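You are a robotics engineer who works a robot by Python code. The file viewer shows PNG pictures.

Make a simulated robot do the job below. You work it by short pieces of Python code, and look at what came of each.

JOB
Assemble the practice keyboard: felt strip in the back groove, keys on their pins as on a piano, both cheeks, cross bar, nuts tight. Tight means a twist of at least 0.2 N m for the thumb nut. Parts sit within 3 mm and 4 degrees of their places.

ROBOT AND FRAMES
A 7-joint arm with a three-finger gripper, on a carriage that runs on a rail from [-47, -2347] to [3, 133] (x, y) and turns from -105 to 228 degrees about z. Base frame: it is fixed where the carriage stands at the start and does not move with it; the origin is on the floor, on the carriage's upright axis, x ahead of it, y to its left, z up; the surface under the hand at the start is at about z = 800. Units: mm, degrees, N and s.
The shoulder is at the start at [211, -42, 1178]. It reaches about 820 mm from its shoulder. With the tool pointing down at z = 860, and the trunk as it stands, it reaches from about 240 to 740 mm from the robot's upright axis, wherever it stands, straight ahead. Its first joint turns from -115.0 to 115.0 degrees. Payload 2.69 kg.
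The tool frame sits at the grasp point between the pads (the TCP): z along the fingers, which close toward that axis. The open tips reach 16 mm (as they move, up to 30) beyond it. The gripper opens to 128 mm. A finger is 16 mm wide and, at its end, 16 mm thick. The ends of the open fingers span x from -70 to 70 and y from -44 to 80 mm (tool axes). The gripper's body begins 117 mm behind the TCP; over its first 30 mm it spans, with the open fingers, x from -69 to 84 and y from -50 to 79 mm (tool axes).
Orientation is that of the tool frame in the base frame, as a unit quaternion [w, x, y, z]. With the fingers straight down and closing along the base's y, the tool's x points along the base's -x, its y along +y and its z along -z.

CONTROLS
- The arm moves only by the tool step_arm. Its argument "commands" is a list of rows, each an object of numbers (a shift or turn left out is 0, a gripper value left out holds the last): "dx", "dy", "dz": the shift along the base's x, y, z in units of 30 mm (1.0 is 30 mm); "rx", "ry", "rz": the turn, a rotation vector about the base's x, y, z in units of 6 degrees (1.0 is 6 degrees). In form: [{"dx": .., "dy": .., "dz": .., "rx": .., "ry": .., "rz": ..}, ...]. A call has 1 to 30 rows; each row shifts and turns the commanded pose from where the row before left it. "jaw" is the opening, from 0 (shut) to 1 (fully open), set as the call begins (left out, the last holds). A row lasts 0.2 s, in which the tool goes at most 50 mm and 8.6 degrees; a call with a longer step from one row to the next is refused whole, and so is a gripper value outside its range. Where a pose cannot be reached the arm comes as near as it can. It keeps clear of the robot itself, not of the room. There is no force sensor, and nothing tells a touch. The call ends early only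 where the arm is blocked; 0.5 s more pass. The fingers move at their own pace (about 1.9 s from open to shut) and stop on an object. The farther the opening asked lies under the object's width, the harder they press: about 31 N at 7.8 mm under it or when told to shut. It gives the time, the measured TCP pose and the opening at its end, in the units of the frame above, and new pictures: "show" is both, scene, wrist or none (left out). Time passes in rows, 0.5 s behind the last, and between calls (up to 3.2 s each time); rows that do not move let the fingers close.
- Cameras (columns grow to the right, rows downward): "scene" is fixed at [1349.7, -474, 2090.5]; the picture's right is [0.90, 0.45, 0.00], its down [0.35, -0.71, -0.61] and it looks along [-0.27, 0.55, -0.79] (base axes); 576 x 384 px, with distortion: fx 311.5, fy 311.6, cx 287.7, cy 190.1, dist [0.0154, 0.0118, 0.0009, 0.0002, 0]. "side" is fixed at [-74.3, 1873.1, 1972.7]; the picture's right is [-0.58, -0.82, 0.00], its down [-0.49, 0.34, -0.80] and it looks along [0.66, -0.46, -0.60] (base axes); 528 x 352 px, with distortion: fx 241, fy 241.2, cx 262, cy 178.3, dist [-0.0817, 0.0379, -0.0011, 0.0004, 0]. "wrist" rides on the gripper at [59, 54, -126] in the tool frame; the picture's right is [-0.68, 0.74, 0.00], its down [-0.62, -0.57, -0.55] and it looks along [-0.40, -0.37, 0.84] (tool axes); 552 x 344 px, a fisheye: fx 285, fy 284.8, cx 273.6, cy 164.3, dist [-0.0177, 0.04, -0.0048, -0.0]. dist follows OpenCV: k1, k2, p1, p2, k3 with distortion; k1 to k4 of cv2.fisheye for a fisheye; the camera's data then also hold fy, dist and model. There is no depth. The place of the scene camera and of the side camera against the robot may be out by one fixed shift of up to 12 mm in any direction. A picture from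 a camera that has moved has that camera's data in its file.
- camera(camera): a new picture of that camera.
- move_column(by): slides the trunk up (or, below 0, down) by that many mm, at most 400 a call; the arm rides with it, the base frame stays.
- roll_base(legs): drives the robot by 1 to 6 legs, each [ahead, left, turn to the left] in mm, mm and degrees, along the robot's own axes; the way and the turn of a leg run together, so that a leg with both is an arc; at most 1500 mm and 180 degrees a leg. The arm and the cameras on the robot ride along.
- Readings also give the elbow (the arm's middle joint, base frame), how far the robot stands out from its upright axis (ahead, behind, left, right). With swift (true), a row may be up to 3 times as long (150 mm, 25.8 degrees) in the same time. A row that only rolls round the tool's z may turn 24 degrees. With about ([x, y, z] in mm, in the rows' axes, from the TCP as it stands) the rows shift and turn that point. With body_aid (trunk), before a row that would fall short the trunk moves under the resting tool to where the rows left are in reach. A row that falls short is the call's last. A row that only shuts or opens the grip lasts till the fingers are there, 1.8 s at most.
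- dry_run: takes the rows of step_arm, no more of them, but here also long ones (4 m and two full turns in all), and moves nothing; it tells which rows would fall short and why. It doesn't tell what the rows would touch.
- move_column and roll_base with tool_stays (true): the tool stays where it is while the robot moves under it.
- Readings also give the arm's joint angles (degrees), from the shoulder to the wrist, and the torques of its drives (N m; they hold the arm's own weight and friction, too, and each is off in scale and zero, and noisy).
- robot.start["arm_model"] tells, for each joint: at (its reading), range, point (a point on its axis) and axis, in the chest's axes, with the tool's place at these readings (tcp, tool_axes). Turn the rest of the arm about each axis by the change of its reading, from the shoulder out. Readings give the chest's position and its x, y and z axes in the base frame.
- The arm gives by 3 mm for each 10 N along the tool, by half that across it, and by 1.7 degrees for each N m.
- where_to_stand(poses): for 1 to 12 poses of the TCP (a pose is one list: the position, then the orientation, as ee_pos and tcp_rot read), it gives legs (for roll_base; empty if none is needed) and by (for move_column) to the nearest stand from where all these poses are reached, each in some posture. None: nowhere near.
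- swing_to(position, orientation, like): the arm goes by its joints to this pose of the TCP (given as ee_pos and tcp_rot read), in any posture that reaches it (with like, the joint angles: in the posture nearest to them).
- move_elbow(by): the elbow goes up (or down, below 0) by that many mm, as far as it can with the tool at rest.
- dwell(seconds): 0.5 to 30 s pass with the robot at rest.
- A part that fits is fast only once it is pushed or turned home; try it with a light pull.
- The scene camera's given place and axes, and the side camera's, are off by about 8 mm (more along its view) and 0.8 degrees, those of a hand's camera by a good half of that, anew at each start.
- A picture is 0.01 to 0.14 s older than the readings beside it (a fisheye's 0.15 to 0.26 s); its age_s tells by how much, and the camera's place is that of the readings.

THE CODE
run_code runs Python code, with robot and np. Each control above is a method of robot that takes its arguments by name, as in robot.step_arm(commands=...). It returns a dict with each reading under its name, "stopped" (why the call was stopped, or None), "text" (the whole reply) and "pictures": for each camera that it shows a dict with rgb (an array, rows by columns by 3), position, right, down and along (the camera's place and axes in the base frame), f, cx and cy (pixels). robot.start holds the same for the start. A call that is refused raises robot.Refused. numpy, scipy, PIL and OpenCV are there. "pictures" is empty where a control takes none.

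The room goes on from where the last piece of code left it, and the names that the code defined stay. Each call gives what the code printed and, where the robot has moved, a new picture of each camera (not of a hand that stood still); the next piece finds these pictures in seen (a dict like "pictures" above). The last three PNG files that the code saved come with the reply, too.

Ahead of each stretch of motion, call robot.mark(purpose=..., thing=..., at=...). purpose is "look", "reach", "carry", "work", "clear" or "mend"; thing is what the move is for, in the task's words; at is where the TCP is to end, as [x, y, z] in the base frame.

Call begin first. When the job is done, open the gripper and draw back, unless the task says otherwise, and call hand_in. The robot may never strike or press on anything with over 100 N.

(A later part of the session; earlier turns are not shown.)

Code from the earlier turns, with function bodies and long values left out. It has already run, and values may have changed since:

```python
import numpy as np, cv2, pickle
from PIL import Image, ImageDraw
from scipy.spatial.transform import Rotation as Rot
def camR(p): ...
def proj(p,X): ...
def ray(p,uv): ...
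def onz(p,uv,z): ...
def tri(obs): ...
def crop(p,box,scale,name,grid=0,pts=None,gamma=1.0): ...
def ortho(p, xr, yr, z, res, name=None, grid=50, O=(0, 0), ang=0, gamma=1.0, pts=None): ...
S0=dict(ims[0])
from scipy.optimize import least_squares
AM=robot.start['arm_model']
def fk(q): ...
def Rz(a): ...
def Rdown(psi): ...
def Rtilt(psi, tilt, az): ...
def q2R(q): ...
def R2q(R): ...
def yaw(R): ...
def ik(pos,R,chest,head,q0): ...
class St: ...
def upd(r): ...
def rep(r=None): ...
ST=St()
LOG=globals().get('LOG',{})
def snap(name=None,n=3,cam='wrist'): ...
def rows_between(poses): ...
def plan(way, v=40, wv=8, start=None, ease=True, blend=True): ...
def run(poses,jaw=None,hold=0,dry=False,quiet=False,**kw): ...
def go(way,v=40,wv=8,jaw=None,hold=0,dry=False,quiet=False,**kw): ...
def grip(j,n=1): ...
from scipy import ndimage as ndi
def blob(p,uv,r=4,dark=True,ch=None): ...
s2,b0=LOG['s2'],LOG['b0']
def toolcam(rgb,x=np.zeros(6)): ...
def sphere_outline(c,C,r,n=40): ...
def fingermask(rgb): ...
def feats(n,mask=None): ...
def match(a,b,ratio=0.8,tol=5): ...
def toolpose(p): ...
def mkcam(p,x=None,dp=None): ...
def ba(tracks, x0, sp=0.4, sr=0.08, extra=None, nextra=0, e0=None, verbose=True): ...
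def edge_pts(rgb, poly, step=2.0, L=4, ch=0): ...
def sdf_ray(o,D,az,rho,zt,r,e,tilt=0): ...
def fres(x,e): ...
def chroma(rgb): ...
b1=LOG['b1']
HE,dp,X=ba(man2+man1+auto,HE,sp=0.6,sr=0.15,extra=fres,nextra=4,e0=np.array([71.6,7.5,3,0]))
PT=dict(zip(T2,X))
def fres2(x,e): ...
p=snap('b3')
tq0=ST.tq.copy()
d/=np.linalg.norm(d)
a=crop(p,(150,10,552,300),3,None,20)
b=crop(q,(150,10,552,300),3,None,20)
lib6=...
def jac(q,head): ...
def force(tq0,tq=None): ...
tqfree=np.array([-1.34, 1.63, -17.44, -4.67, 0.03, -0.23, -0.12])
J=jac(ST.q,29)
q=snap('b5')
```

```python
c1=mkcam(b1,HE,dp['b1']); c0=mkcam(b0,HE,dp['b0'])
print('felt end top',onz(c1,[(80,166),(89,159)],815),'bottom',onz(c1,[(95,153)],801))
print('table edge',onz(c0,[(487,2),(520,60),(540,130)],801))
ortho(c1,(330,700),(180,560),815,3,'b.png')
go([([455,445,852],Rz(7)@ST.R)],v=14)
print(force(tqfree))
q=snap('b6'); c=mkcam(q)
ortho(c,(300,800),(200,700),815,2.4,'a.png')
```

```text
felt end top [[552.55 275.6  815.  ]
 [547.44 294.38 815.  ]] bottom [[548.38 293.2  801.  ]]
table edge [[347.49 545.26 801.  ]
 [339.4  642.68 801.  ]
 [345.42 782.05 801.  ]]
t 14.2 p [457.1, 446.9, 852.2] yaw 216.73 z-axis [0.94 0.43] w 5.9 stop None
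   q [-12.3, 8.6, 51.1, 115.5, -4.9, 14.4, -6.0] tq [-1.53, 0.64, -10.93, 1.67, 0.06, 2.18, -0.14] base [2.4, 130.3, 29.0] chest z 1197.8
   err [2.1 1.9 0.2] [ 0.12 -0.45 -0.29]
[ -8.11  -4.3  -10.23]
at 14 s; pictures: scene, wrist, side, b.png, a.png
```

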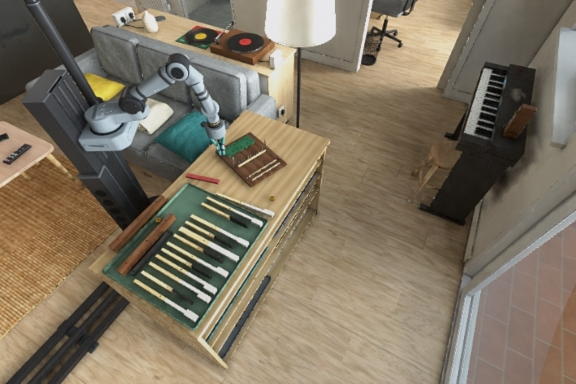

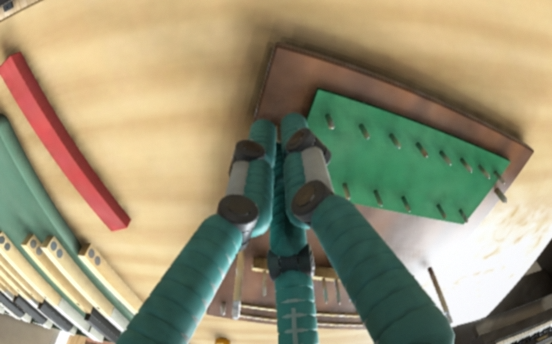

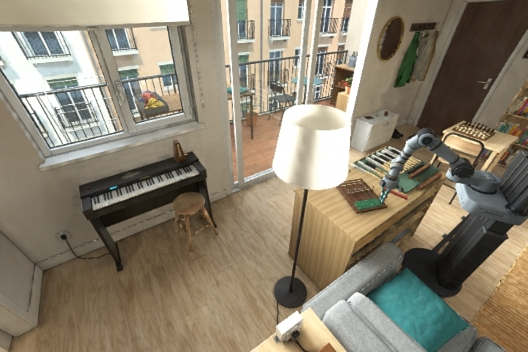

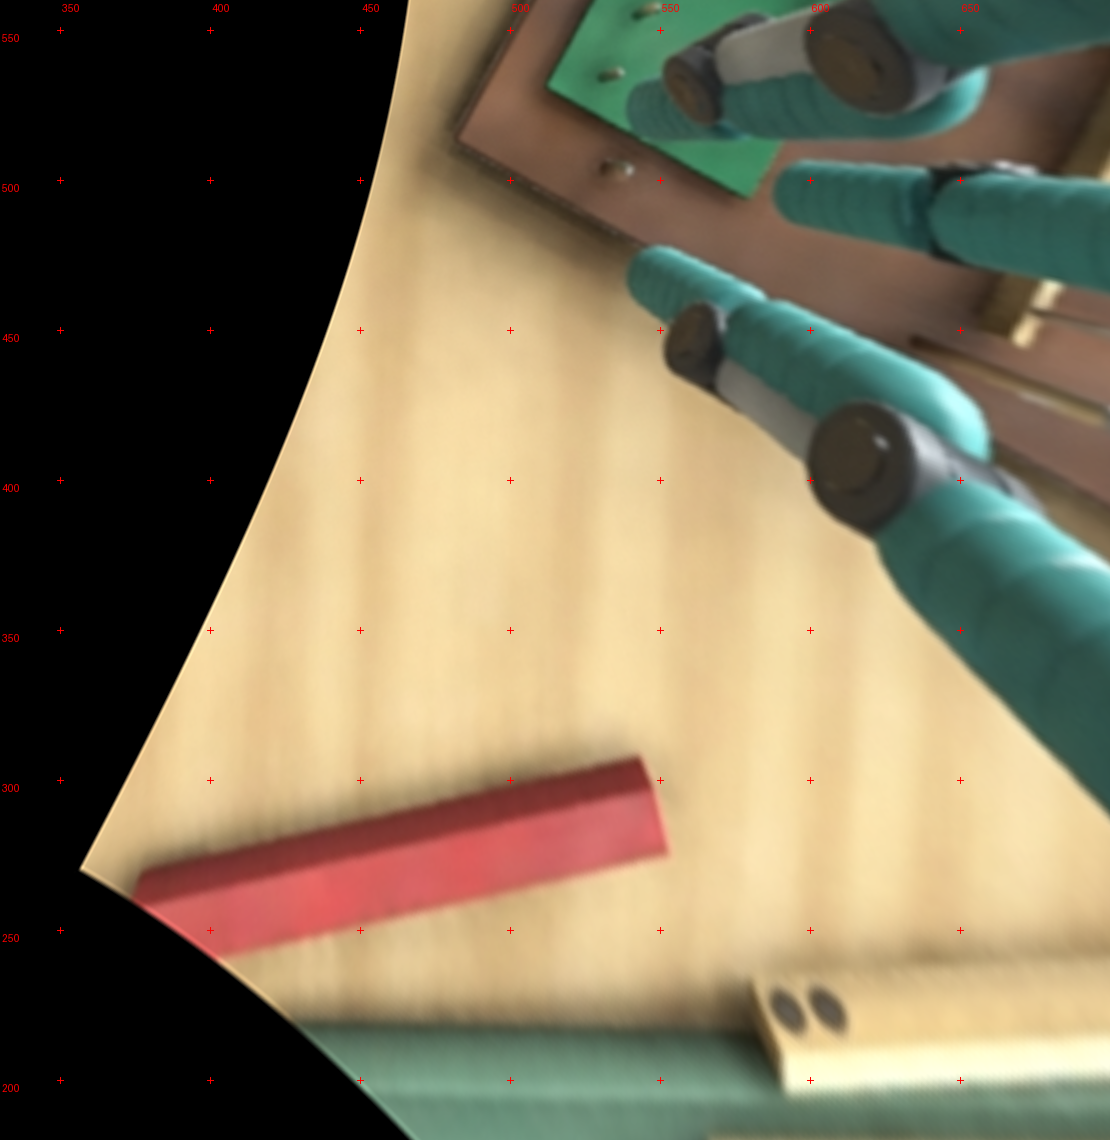

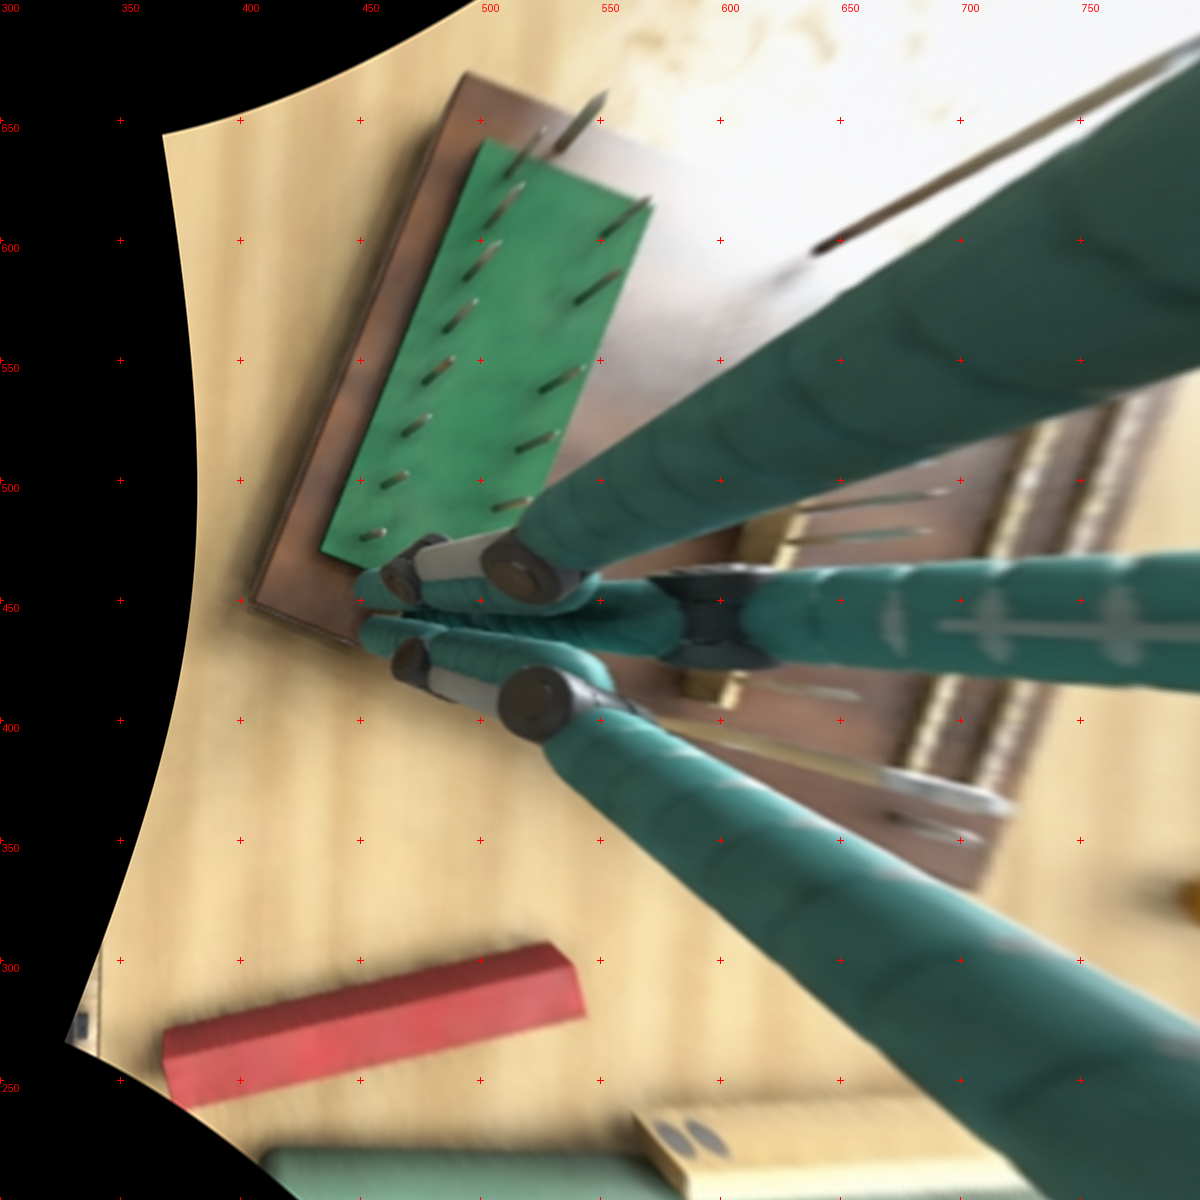

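```python
for cz in (1198,1130,1100,1070,1040):
    out=[]
    for r_,z in ((400,840),(467,850),(520,870),(600,870),(700,840),(720,850),(720,920),(730,880)):
        a=np.radians(30); qq,e=ik([r_*np.cos(a),130+r_*np.sin(a),z],Rdown(210),[0,130,cz],29,np.array([0,0,55,80,-12,45,-10.]))
        out.append('(%d,%d) q3 %d q4 %d q6 %d e%.0f'%(r_,z,qq[2],qq[3],qq[5],e))
    print(cz,' | '.join(out))
# bed pose now, from the front pins
for uv in ((327,115.5),(361,126),(494,175.5)): print(onz(c,uv,819))
print(onz(c,(430.5,267.5),815))
```

```text
1198 (400,840) q3 50 q4 146 q6 -20 e0 | (467,850) q3 47 q4 137 q6 -5 e0 | (520,870) q3 45 q4 124 q6 11 e0 | (600,870) q3 52 q4 101 q6 30 e0 | (700,840) q3 73 q4 58 q6 56 e0 | (720,850) q3 77 q4 45 q6 67 e0 | (720,920) q3 67 q4 49 q6 74 e0 | (730,880) q3 76 q4 38 q6 75 e0
1130 (400,840) q3 32 q4 146 q6 0 e0 | (467,850) q3 31 q4 139 q6 9 e0 | (520,870) q3 32 q4 125 q6 25 e0 | (600,870) q3 42 q4 102 q6 41 e0 | (700,840) q3 63 q4 61 q6 63 e0 | (720,850) q3 68 q4 49 q6 74 e0 | (720,920) q3 61 q4 45 q6 86 e0 | (730,880) q3 68 q4 39 q6 85 e0
1100 (400,840) q3 24 q4 146 q6 9 e0 | (467,850) q3 25 q4 139 q6 17 e0 | (520,870) q3 27 q4 124 q6 32 e0 | (600,870) q3 38 q4 101 q6 47 e0 | (700,840) q3 60 q4 61 q6 68 e0 | (720,850) q3 64 q4 48 q6 78 e0 | (720,920) q3 60 q4 40 q6 94 e0 | (730,880) q3 66 q4 36 q6 91 e0
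1070 (400,840) q3 17 q4 146 q6 18 e0 | (467,850) q3 18 q4 137 q6 26 e0 | (520,870) q3 22 q4 123 q6 40 e0 | (600,870) q3 34 q4 99 q6 53 e0 | (700,840) q3 57 q4 60 q6 73 e0 | (720,850) q3 62 q4 46 q6 84 e0 | (720,920) q3 61 q4 32 q6 104 e0 | (730,880) q3 66 q4 30 q6 100 e0
1040 (400,840) q3 8 q4 146 q6 27 e0 | (467,850) q3 13 q4 135 q6 35 e0 | (520,870) q3 18 q4 120 q6 48 e0 | (600,870) q3 31 q4 97 q6 60 e0 | (700,840) q3 54 q4 58 q6 79 e0 | (720,850) q3 60 q4 42 q6 91 e0 | (720,920) q3 65 q4 15 q6 122 e2 | (730,880) q3 69 q4 15 q6 115 e1
[449.46 475.11 819.  ]
[458.29 496.61 819.  ]
[512.21 623.74 819.  ]
[640.24 597.11 815.  ]
at 14 s; pictures: none, as the robot has not moved
```

```python
r=upd(robot.move_column(by=-100,tool_stays=True)); rep(r)
robot.mark(purpose='work',thing='keyboard base',at=[395,380,852])
go([([395,380,ST.p[2]],Rz(8)@ST.R)],v=14)
q=snap('b7'); c=mkcam(q)
ortho(c,(300,800),(200,700),815,2.4,'a.png')
```

```text
t 16.1 p [452.8, 444.8, 853.0] yaw 216.73 z-axis [0.47 0.04] w 5.9 stop None
   q [-12.3, 8.5, 33.9, 117.2, -9.1, 33.0, -11.5] tq [-1.6, 1.7, -11.26, -1.75, 0.02, 0.93, -0.09] base [2.4, 130.3, 29.0] chest z 1101.4
t 18.1 p [397.7, 382.2, 851.5] yaw 225.03 z-axis [0.7  0.41] w 5.9 stop None
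   q [-9.5, 9.6, 24.6, 139.5, -4.3, 17.3, -20.1] tq [-0.67, 2.17, -7.86, 2.2, -0.16, 2.32, -0.17] base [2.4, 130.3, 29.0] chest z 1099.9
   err [ 2.7  2.2 -1.5] [ 0.31 -0.24  0.3 ]
at 18 s; pictures: scene, wrist, side, a.png
```

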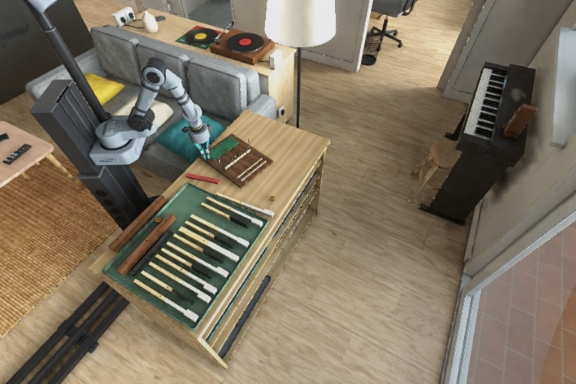

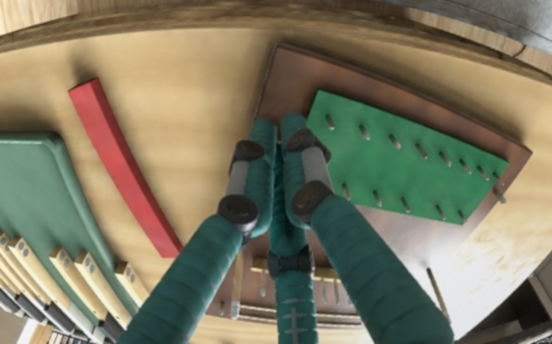

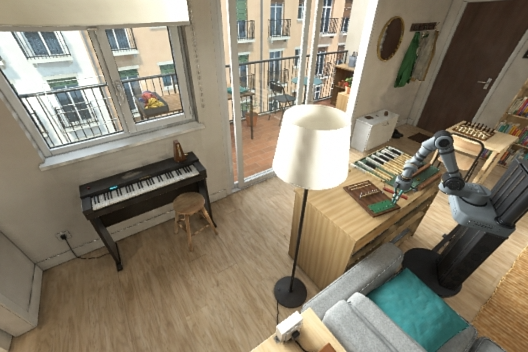

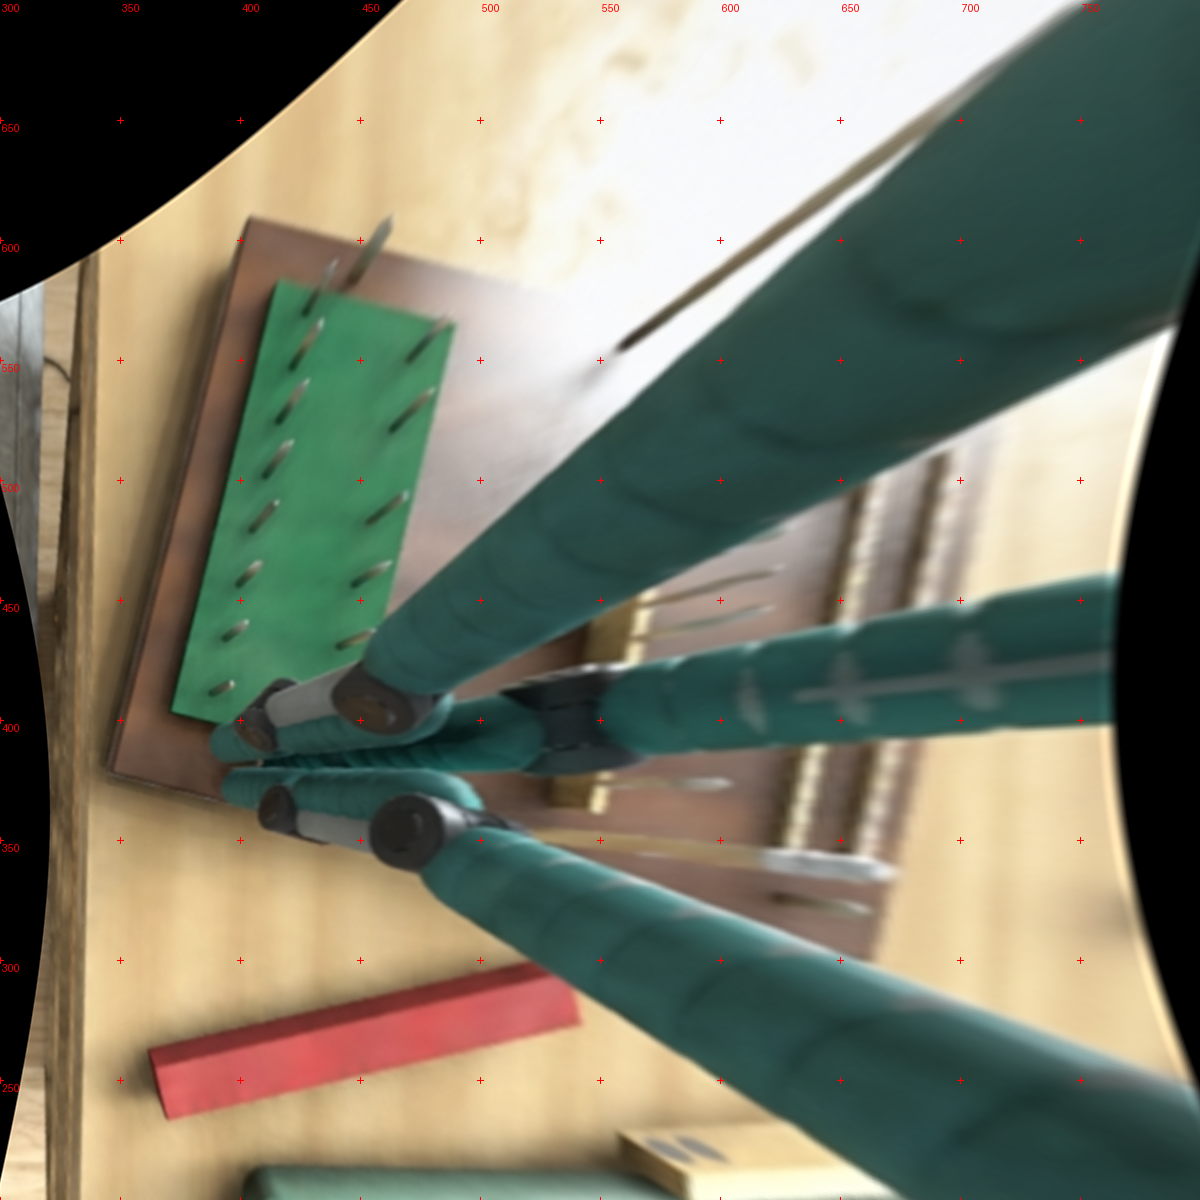

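```python
robot.mark(purpose='clear',thing='keyboard base',at=[398,383,895])
go([(ST.p+[2.5,2.2,0],ST.R)],jaw=0.16,quiet=True)
q=snap('b8')
robot.mark(purpose='reach',thing='felt strip',at=[454,259,838])
go([(ST.p+[0,0,30],ST.R),([425,335,895],Rdown(212)),([454,259,885],Rdown(192.7))],v=30,jaw=0.43)
q=snap('f0'); c=mkcam(q)
ortho(c,(330,700),(150,560),815,3,'a.png')
```

```text
t 20.9 p [454.1, 259.5, 886.7] yaw 192.74 z-axis [ 0.24 -0.09] w 54.5 stop None
   q [3.3, 18.9, 19.0, 135.2, -7.7, 29.7, -12.9] tq [-1.57, 1.9, -10.3, -3.91, -0.16, -0.24, -0.1] base [2.4, 130.4, 29.0] chest z 1100.2
   err [0.1 0.5 1.7] [-0.09 -0.24  0.04]
at 21 s; pictures: scene, wrist, side, a.png
```

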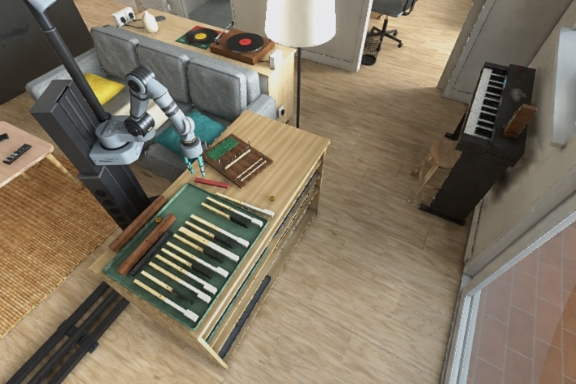

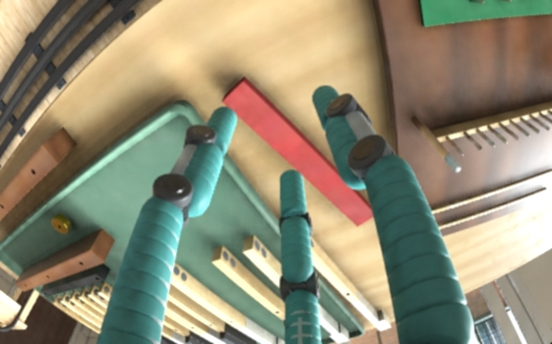

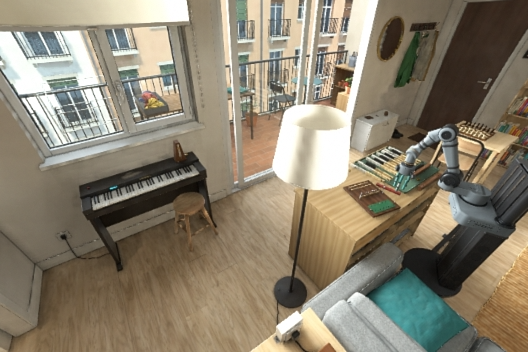

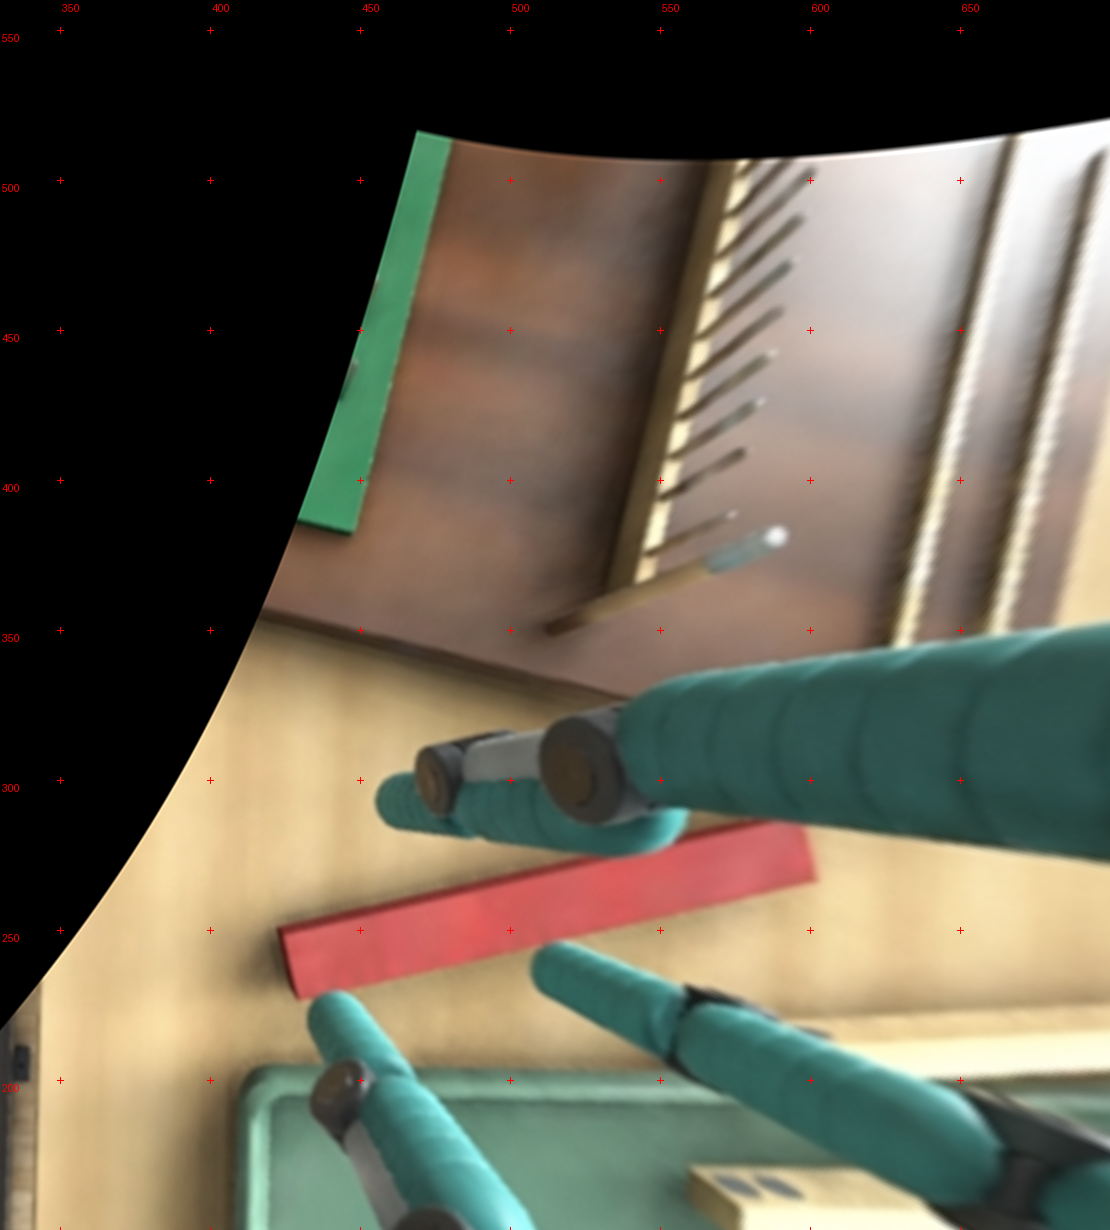

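```python
sc=snap('scene1',4,'scene')
a=np.array(crop(S0,(90,120,320,340),3,None)); b=np.array(crop(sc,(90,120,320,340),3,None))
Image.fromarray(np.hstack([a,b])).save('a.png')
ortho(mkcam(LOG['b8']),(330,700),(150,560),815,2,'b.png')
q=snap('f1'); print(np.abs(q['rgb'].astype(int)-LOG['f0']['rgb']).max())
crop(q,(200,60,400,240),6,'c.png',10)
```

```text
12
at 21 s; pictures: a.png, b.png, c.png
```

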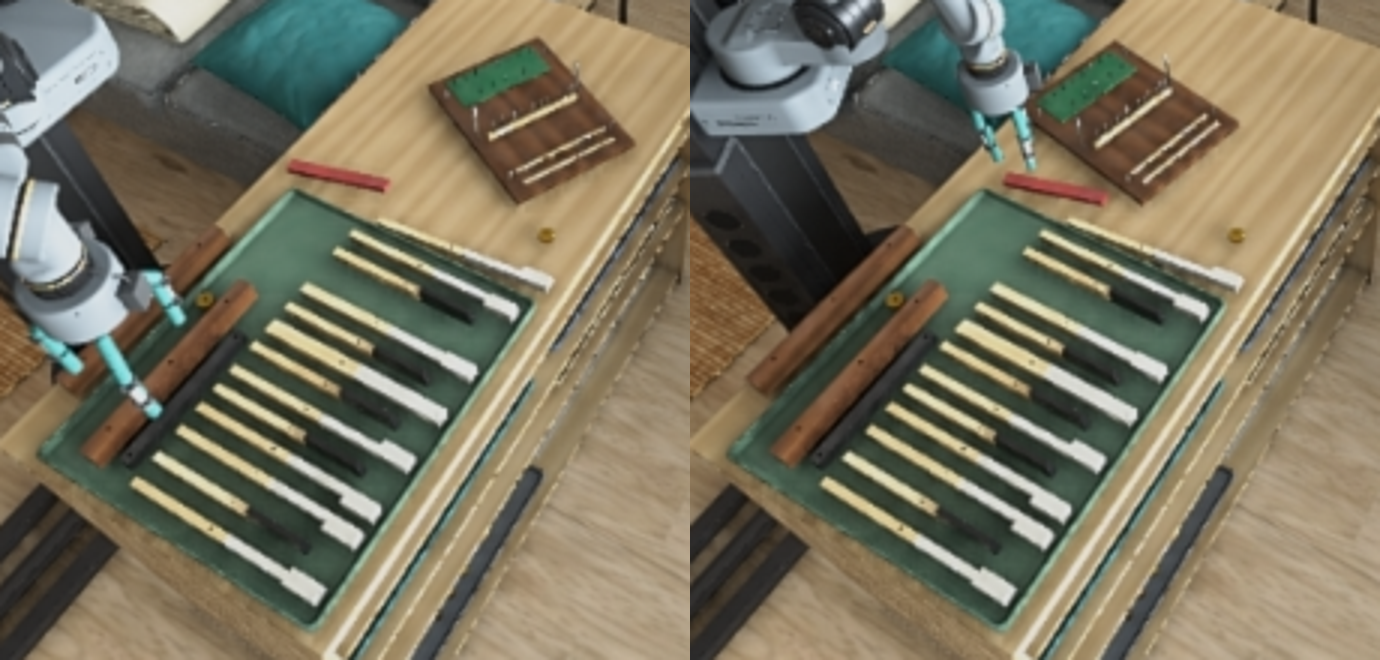

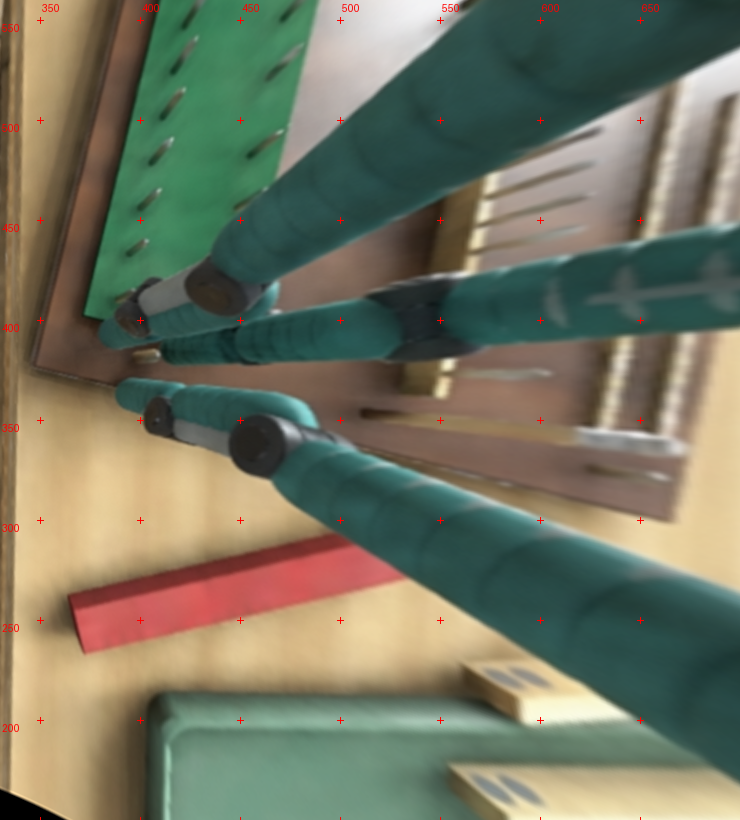

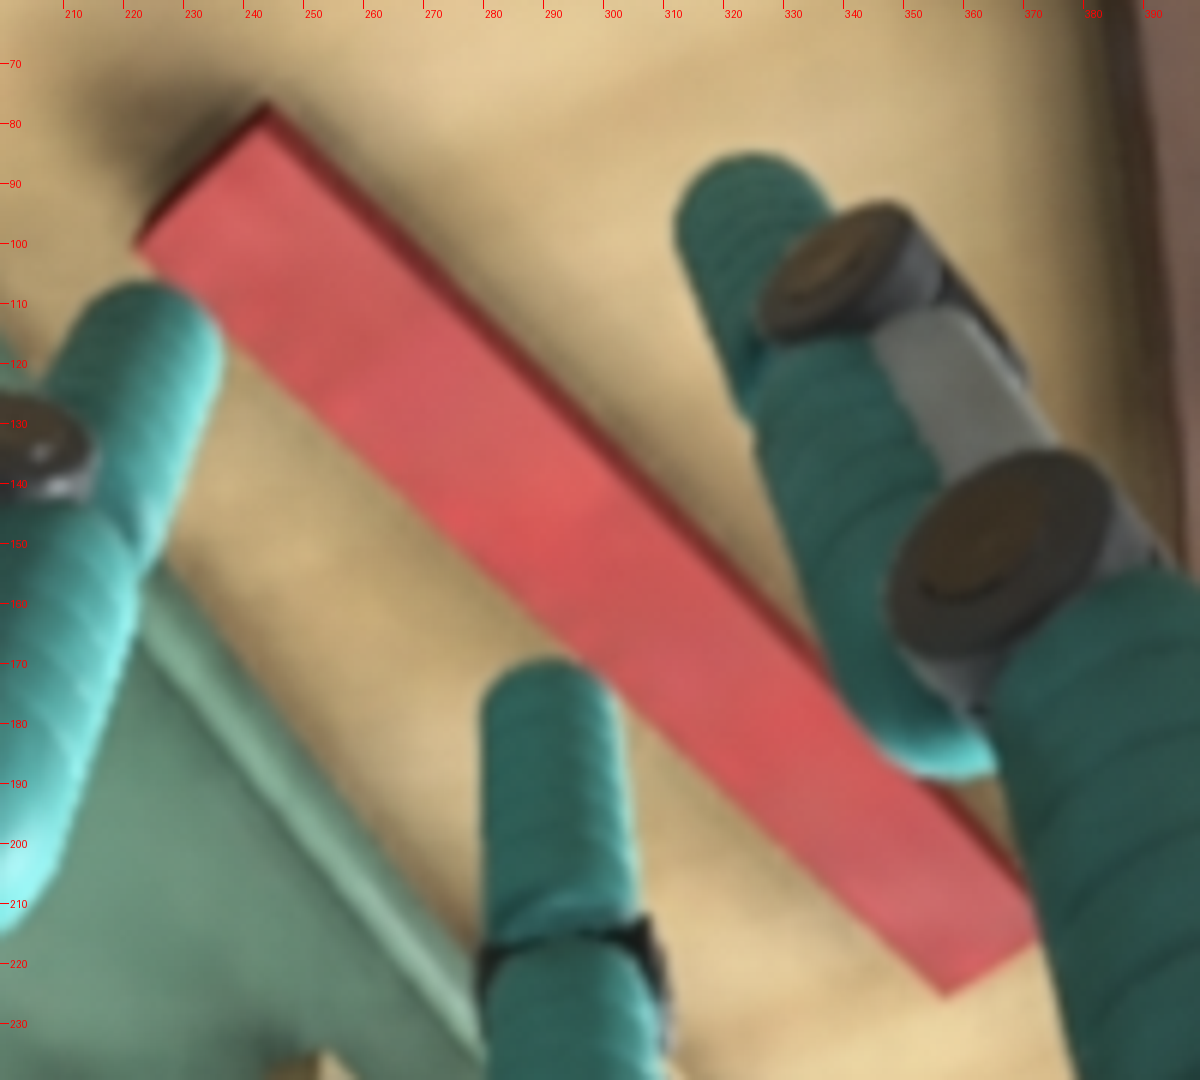

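```python
ims=[crop(LOG[n],b,8,None,10) for n,b in (('b7',(58,65,118,125)),('b7',(145,215,205,275)),('b6',(85,185,145,245)))]
ims2=[crop(LOG[n],b,8,None,10) for n,b in (('b1',(50,120,110,180)),('b2',(25,150,85,210)),('b6',(0,40,60,100)))]
Image.fromarray(np.vstack([np.hstack([np.array(i) for i in ims]),np.hstack([np.array(i) for i in ims2])])).save('a.png')
crop(LOG['f0'],(400,0,552,245),5.5,'b.png',10)
```

```text
at 21 s; pictures: a.png, b.png
```

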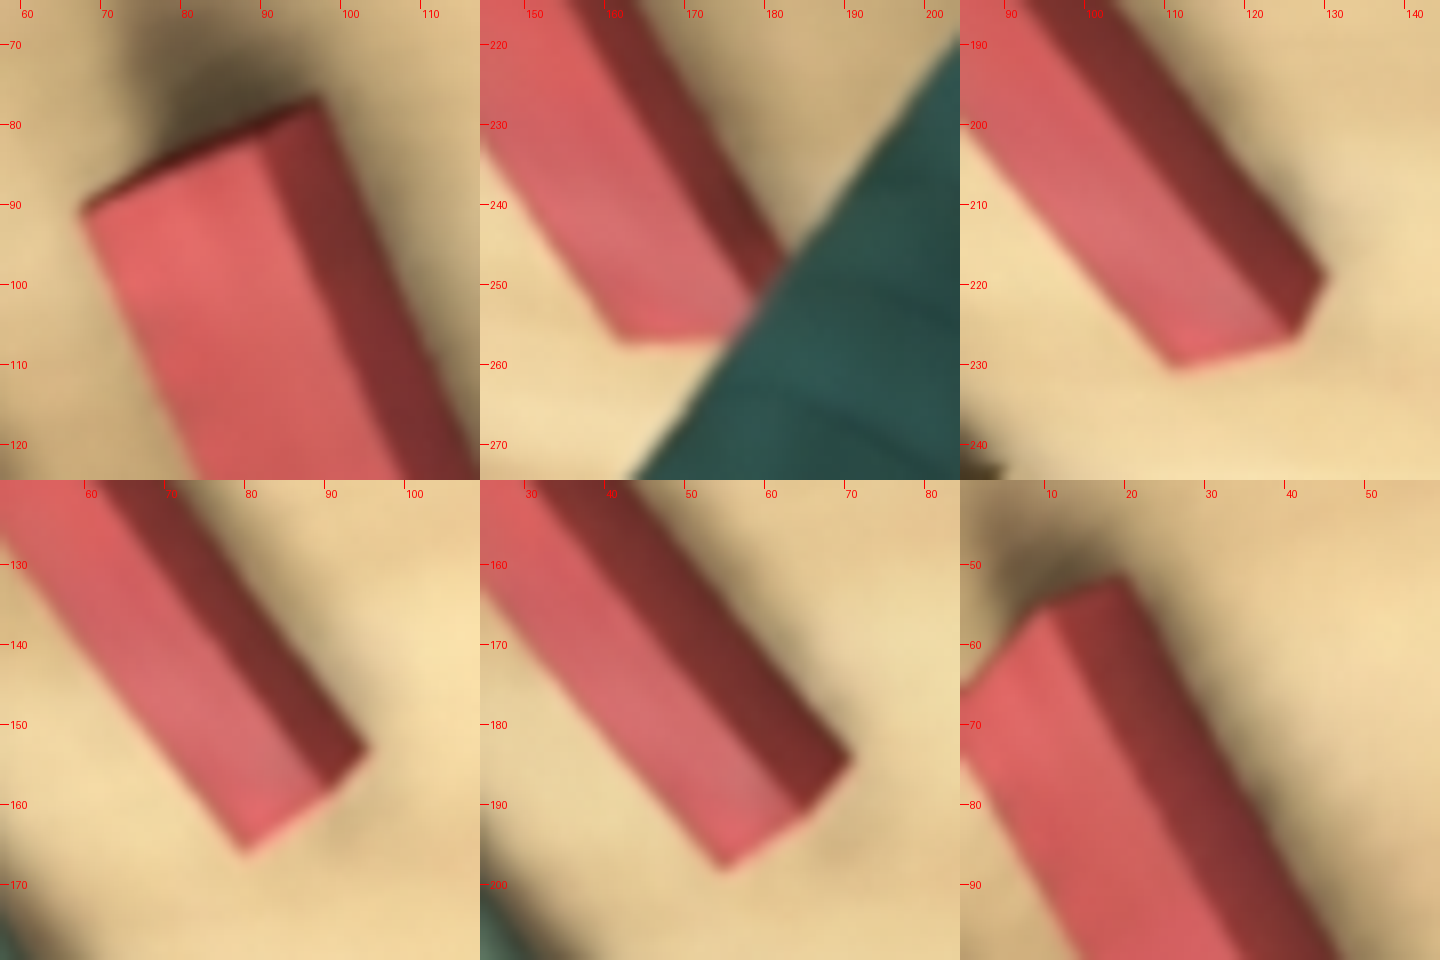

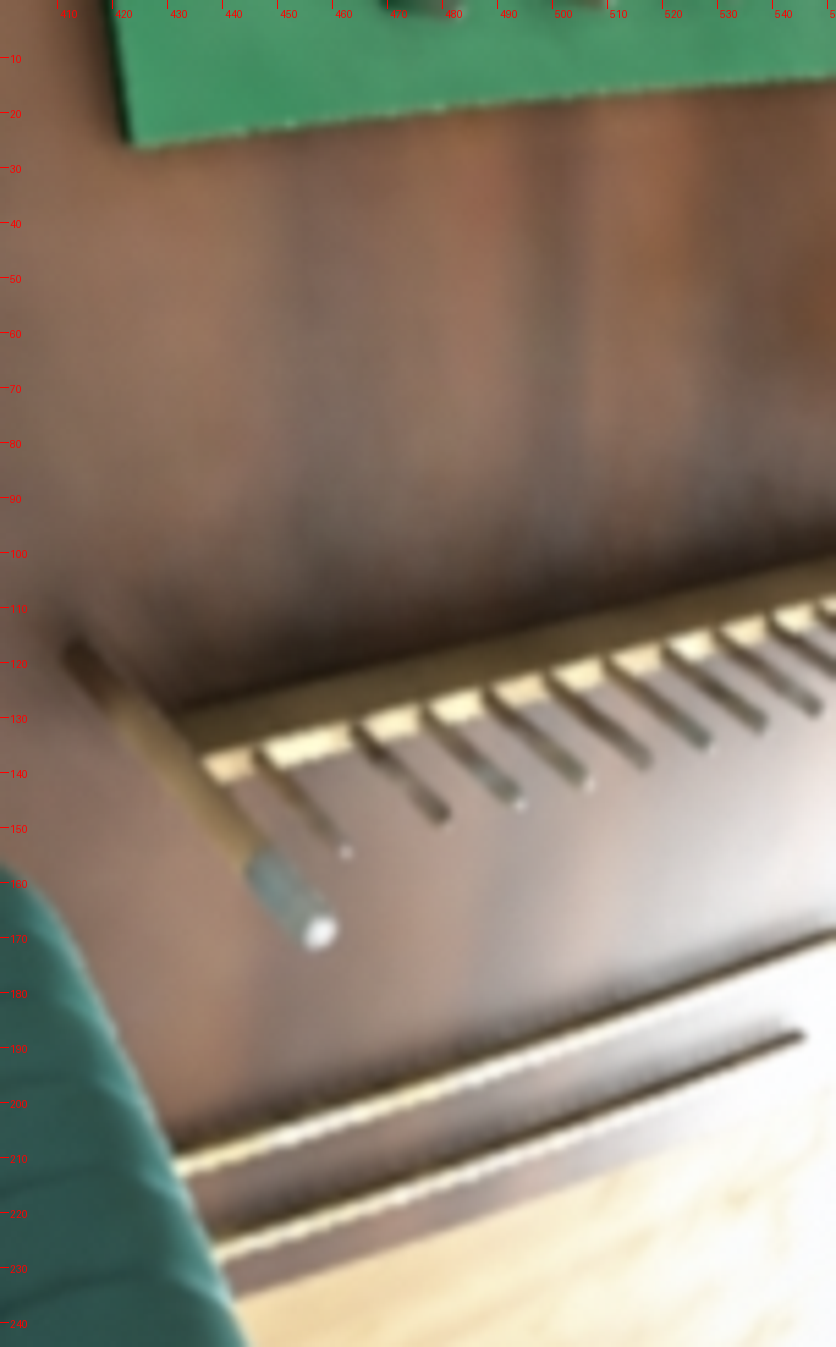

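```python
FT={'Atop':{'b1':(80.2,166.5),'b2':(54.8,198.7),'b6':(111,231.2),'b7':(162.3,257.8)},
'Btop':{'b1':(90.3,159),'b2':(65,191.7),'b6':(126.3,227.3)},
'Bbot':{'b1':(95.8,153),'b2':(71.3,184.2),'b6':(130.7,219)},
'Ctop':{'b6':(9.7,55.3),'b7':(89.3,82.3)},'Cbot':{'b6':(19.8,50.7),'b7':(97.5,76)}}
for k,d in FT.items(): print(k,*tri([(mkcam(LOG[v]),uv) for v,uv in d.items()]))
c=mkcam(LOG['f0'])
for z in (812,814,816):
    A=onz(c,[(244.5,80),(221.5,100.5),(357,225.7)],z); print(z,A.round(1).tolist(),np.linalg.norm(A[0]-A[1]),np.linalg.norm(A[2]-A[1]),np.degrees(np.arctan2(*(A[2]-A[1])[1::-1])))
```

```text
Atop [555.19 266.77 805.88] [array([ 0.4, -0.1]), array([-0.8, -0.1]), array([0.8, 0.4]), array([-0.5, -0.2])]
Btop [551.11 286.26 803.53] [array([0.9, 0.2]), array([-0.8, -0.1]), array([-0.2, -0.1])]
Bbot [550.79 287.05 791.92] [array([0.7, 0.3]), array([-0.8, -0. ]), array([ 0. , -0.3])]
Ctop [367.19 249.64 808.23] [array([ 0.1, -0.2]), array([-0.1,  0.2])]
Cbot [366.72 248.89 795.78] [array([ 0.1, -0.3]), array([-0.2,  0.3])]
812 [[425.4, 248.8, 812.0], [429.8, 225.5, 812.0], [605.3, 265.9, 812.0]] 23.729025507008586 180.116825329146 12.971832971273269
814 [[425.0, 249.3, 814.0], [429.4, 226.3, 814.0], [603.1, 266.3, 814.0]] 23.487379075089752 178.28259121125177 12.971832971273276
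816 [[424.6, 249.8, 816.0], [428.9, 227.0, 816.0], [600.9, 266.6, 816.0]] 23.245732643170893 176.44835709335743 12.971832971273283
at 21 s; pictures: none, as the robot has not moved
```

```python
c=toolcam(None,HE)
caps={128.2:[((119,126),(412,63)),((67,182),(482,98))],31.5:[((222,139),(317,120)),((203,195),(338,174))],54.5:[((200,134),(339,104)),((172,185),(364,150))],5.9:[((248,148),(298,139)),((238,205),(305,196))]}
def fpt(az,r,t,z):
    a=np.radians(az); return np.array([r*np.cos(a)-t*np.sin(a),r*np.sin(a)+t*np.cos(a),z])
for w,ks in caps.items():
    for L,R_ in ks:
        r=least_squares(lambda x:np.r_[proj(c,fpt(330,x[0],x[1],x[2]))-L,proj(c,fpt(90,x[0],-x[1],x[2]))-R_],[w/2+10,10,-20])
        print(w,r.x,r.x[0]-w/2-8,r.fun)
```

```text
128.2 [ 75.16  11.26 -25.6 ] 3.064274271691744 [ 0.1   0.31 -0.03 -0.28]
128.2 [ 80.87   5.06 -58.7 ] 8.769955345316873 [-0.35 -1.41  0.17  1.15]
31.5 [ 30.8   11.51 -14.66] 7.052579374297963 [-0.01 -0.03  0.    0.02]
31.5 [ 31.05   7.34 -48.9 ] 7.3022309149621485 [ 0.18  1.12 -0.19 -1.04]
54.5 [41.71  8.67 -9.83] 6.4566118653869395 [-0.19 -0.83  0.14  0.78]
54.5 [ 42.51   9.13 -49.5 ] 7.257721059882613 [-0.01 -0.06  0.01  0.05]
5.9 [ 18.5    9.32 -12.96] 7.552298123425938 [ 0.06  0.3  -0.06 -0.3 ]
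5.9 [ 18.54   9.32 -51.53] 7.5915203296973495 [ 0.15  0.95 -0.16 -0.91]
at 21 s; pictures: none, as the robot has not moved
```

```python
lib7=r'''
def tipz(w):
    r=w/2+15; return 30-(110-np.sqrt(110**2-(r-25)**2))
_UV=np.stack(np.meshgrid(np.arange(552.),np.arange(344.)),-1)
def fpt(az,r,t,z):
    a=np.radians(az); return np.array([r*np.cos(a)-t*np.sin(a),r*np.sin(a)+t*np.cos(a),z])
def fingercaps(w):
    rho=w/2+8; zt=tipz(w); out=[]
    for az in (90,210,330):
        f=lambda r,z,t=0:fpt(az,r,t,z)
        out+=[(f(rho,zt-6),f(rho+1,zt-43),9.3),(f(rho+7,zt-43,-5),f(rho+7,zt-43,5),9.5),(f(rho+2,zt-43),f(rho+3,zt-76),10.5),(f(rho+9,zt-43),f(rho+9,zt-80),9),
              (f(rho+7,zt-80,-5),f(rho+7,zt-80,5),10.5),(f(rho+5,zt-80),f(36+0.12*w,-135),12.5)]
    return out
_FMC={}
def fmask(w):
    key=round(w/2)*2
    if key not in _FMC:
        c=toolcam(None,HE); D=ray(c,_UV); m=np.zeros((344,552),bool)
        for a,b,r in fingercaps(key):
            for t in np.linspace(0,1,int(np.linalg.norm(b-a)/3)+2):
                q=a+(b-a)*t-c['position']; L=np.linalg.norm(q)
                m|=(D@q)>np.sqrt(max(L*L-r*r,0))
        _FMC[key]=ndi.binary_dilation(m,iterations=2)
    return _FMC[key]
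def overlay(p,cam,segs,box=(0,0,552,344),scale=2.5,name=None,gamma=1.0,pts=None,col=(255,0,255)):
    im=crop(p,box,scale,None,20,pts,gamma); d=ImageDraw.Draw(im)
    for s in segs:
        a,b=np.array(s[0]),np.array(s[1]); uv=proj(cam,a+(b-a)*np.linspace(0,1,12)[:,None])
        d.line([((u+.5-box[0])*scale,(v+.5-box[1])*scale) for u,v in uv],fill=col if len(s)<3 else s[2])
    if name: im.save(name)
    return im
'''
open('lib7.py','w').write(lib7); exec(lib7)
out=[]
for n in ('b0','b1','b6','f0'):
    m=fmask(LOG[n]['w']); im=LOG[n]['rgb'].copy(); e=m^ndi.binary_erosion(m); im[e]=(255,0,0); out.append(im)
Image.fromarray(np.vstack([np.hstack(out[:2]),np.hstack(out[2:])])).save('a.png')
# rough bed frame from the first state
ey=PT['W0f']-PT['W7f']; a0=np.degrees(np.arctan2(ey[1],ey[0]))-90; print(a0)
mid=(PT['W0f']+PT['W7f'])/2; ex=Rz(a0)[:,0]; ey=Rz(a0)[:,1]
O=mid+ex*((PT['bal12top']-mid)@ex); O[2]=815.5; print(O)
for k,v in PT.items(): print(k,Rz(a0).T@(v-O))
```

```text
-29.10591433166679
[700.72 530.03 815.5 ]
W7top [-151.07  -79.2    17.11]
W6top [-151.36  -56.56   18.07]
W5top [-151.2   -33.38   17.41]
W4top [-151.41  -10.78   18.75]
W3top [-151.63   11.72   19.61]
W2top [-151.48   34.54   19.93]
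W1top [-151.29   57.87   19.26]
W0top [-150.95   82.36   18.03]
W7f [-151.73  -80.16    3.88]
W6f [-151.86  -56.84    4.14]
W5f [-151.84  -34.23    4.35]
W4f [-151.92  -11.72    5.19]
W3f [-151.92   11.33    5.21]
W2f [-151.83   34.16    5.33]
W1f [-151.78   56.62    5.85]
W0f [-151.73   80.16    5.26]
B3f [-105.66  -22.54    4.78]
B2f [-105.77    3.2     5.14]
B1f [-105.99   42.09    5.34]
B0f [-106.16   71.65    5.16]
B2top [-105.8     3.55   19.51]
feltNB [-89.77 -91.56   2.91]
feltFB [-89.89  92.75   3.53]
feltFF [-166.35   91.42    3.81]
plateFF [-182.92  119.9     0.44]
plateFB [151.9  124.85  -3.68]
dowNFtop [-133.6  -104.06   15.63]
dowNFf [-134.05 -104.84   -0.25]
dowFFf [-134.41  105.15    0.96]
dowNBf [ 100.06 -105.61    2.37]
dowNBtop [ 101.29 -103.93   16.28]
studf [ -16.53 -105.25    0.17]
studtop [ -16.93 -105.14   71.2 ]
bal12top [  0.   -79.99  39.13]
rail [ -0.17 -91.99  13.26]
gr1 [ 92.09 -92.22   5.81]
gr2 [123.27 -91.98   4.08]
gr1f [93.75 93.22  4.23]
gr2f [122.83  92.29   4.83]
nut [ 231.24 -115.94   -0.26]
k12 [ 169.97 -261.83   11.79]
at 21 s; pictures: a.png
```

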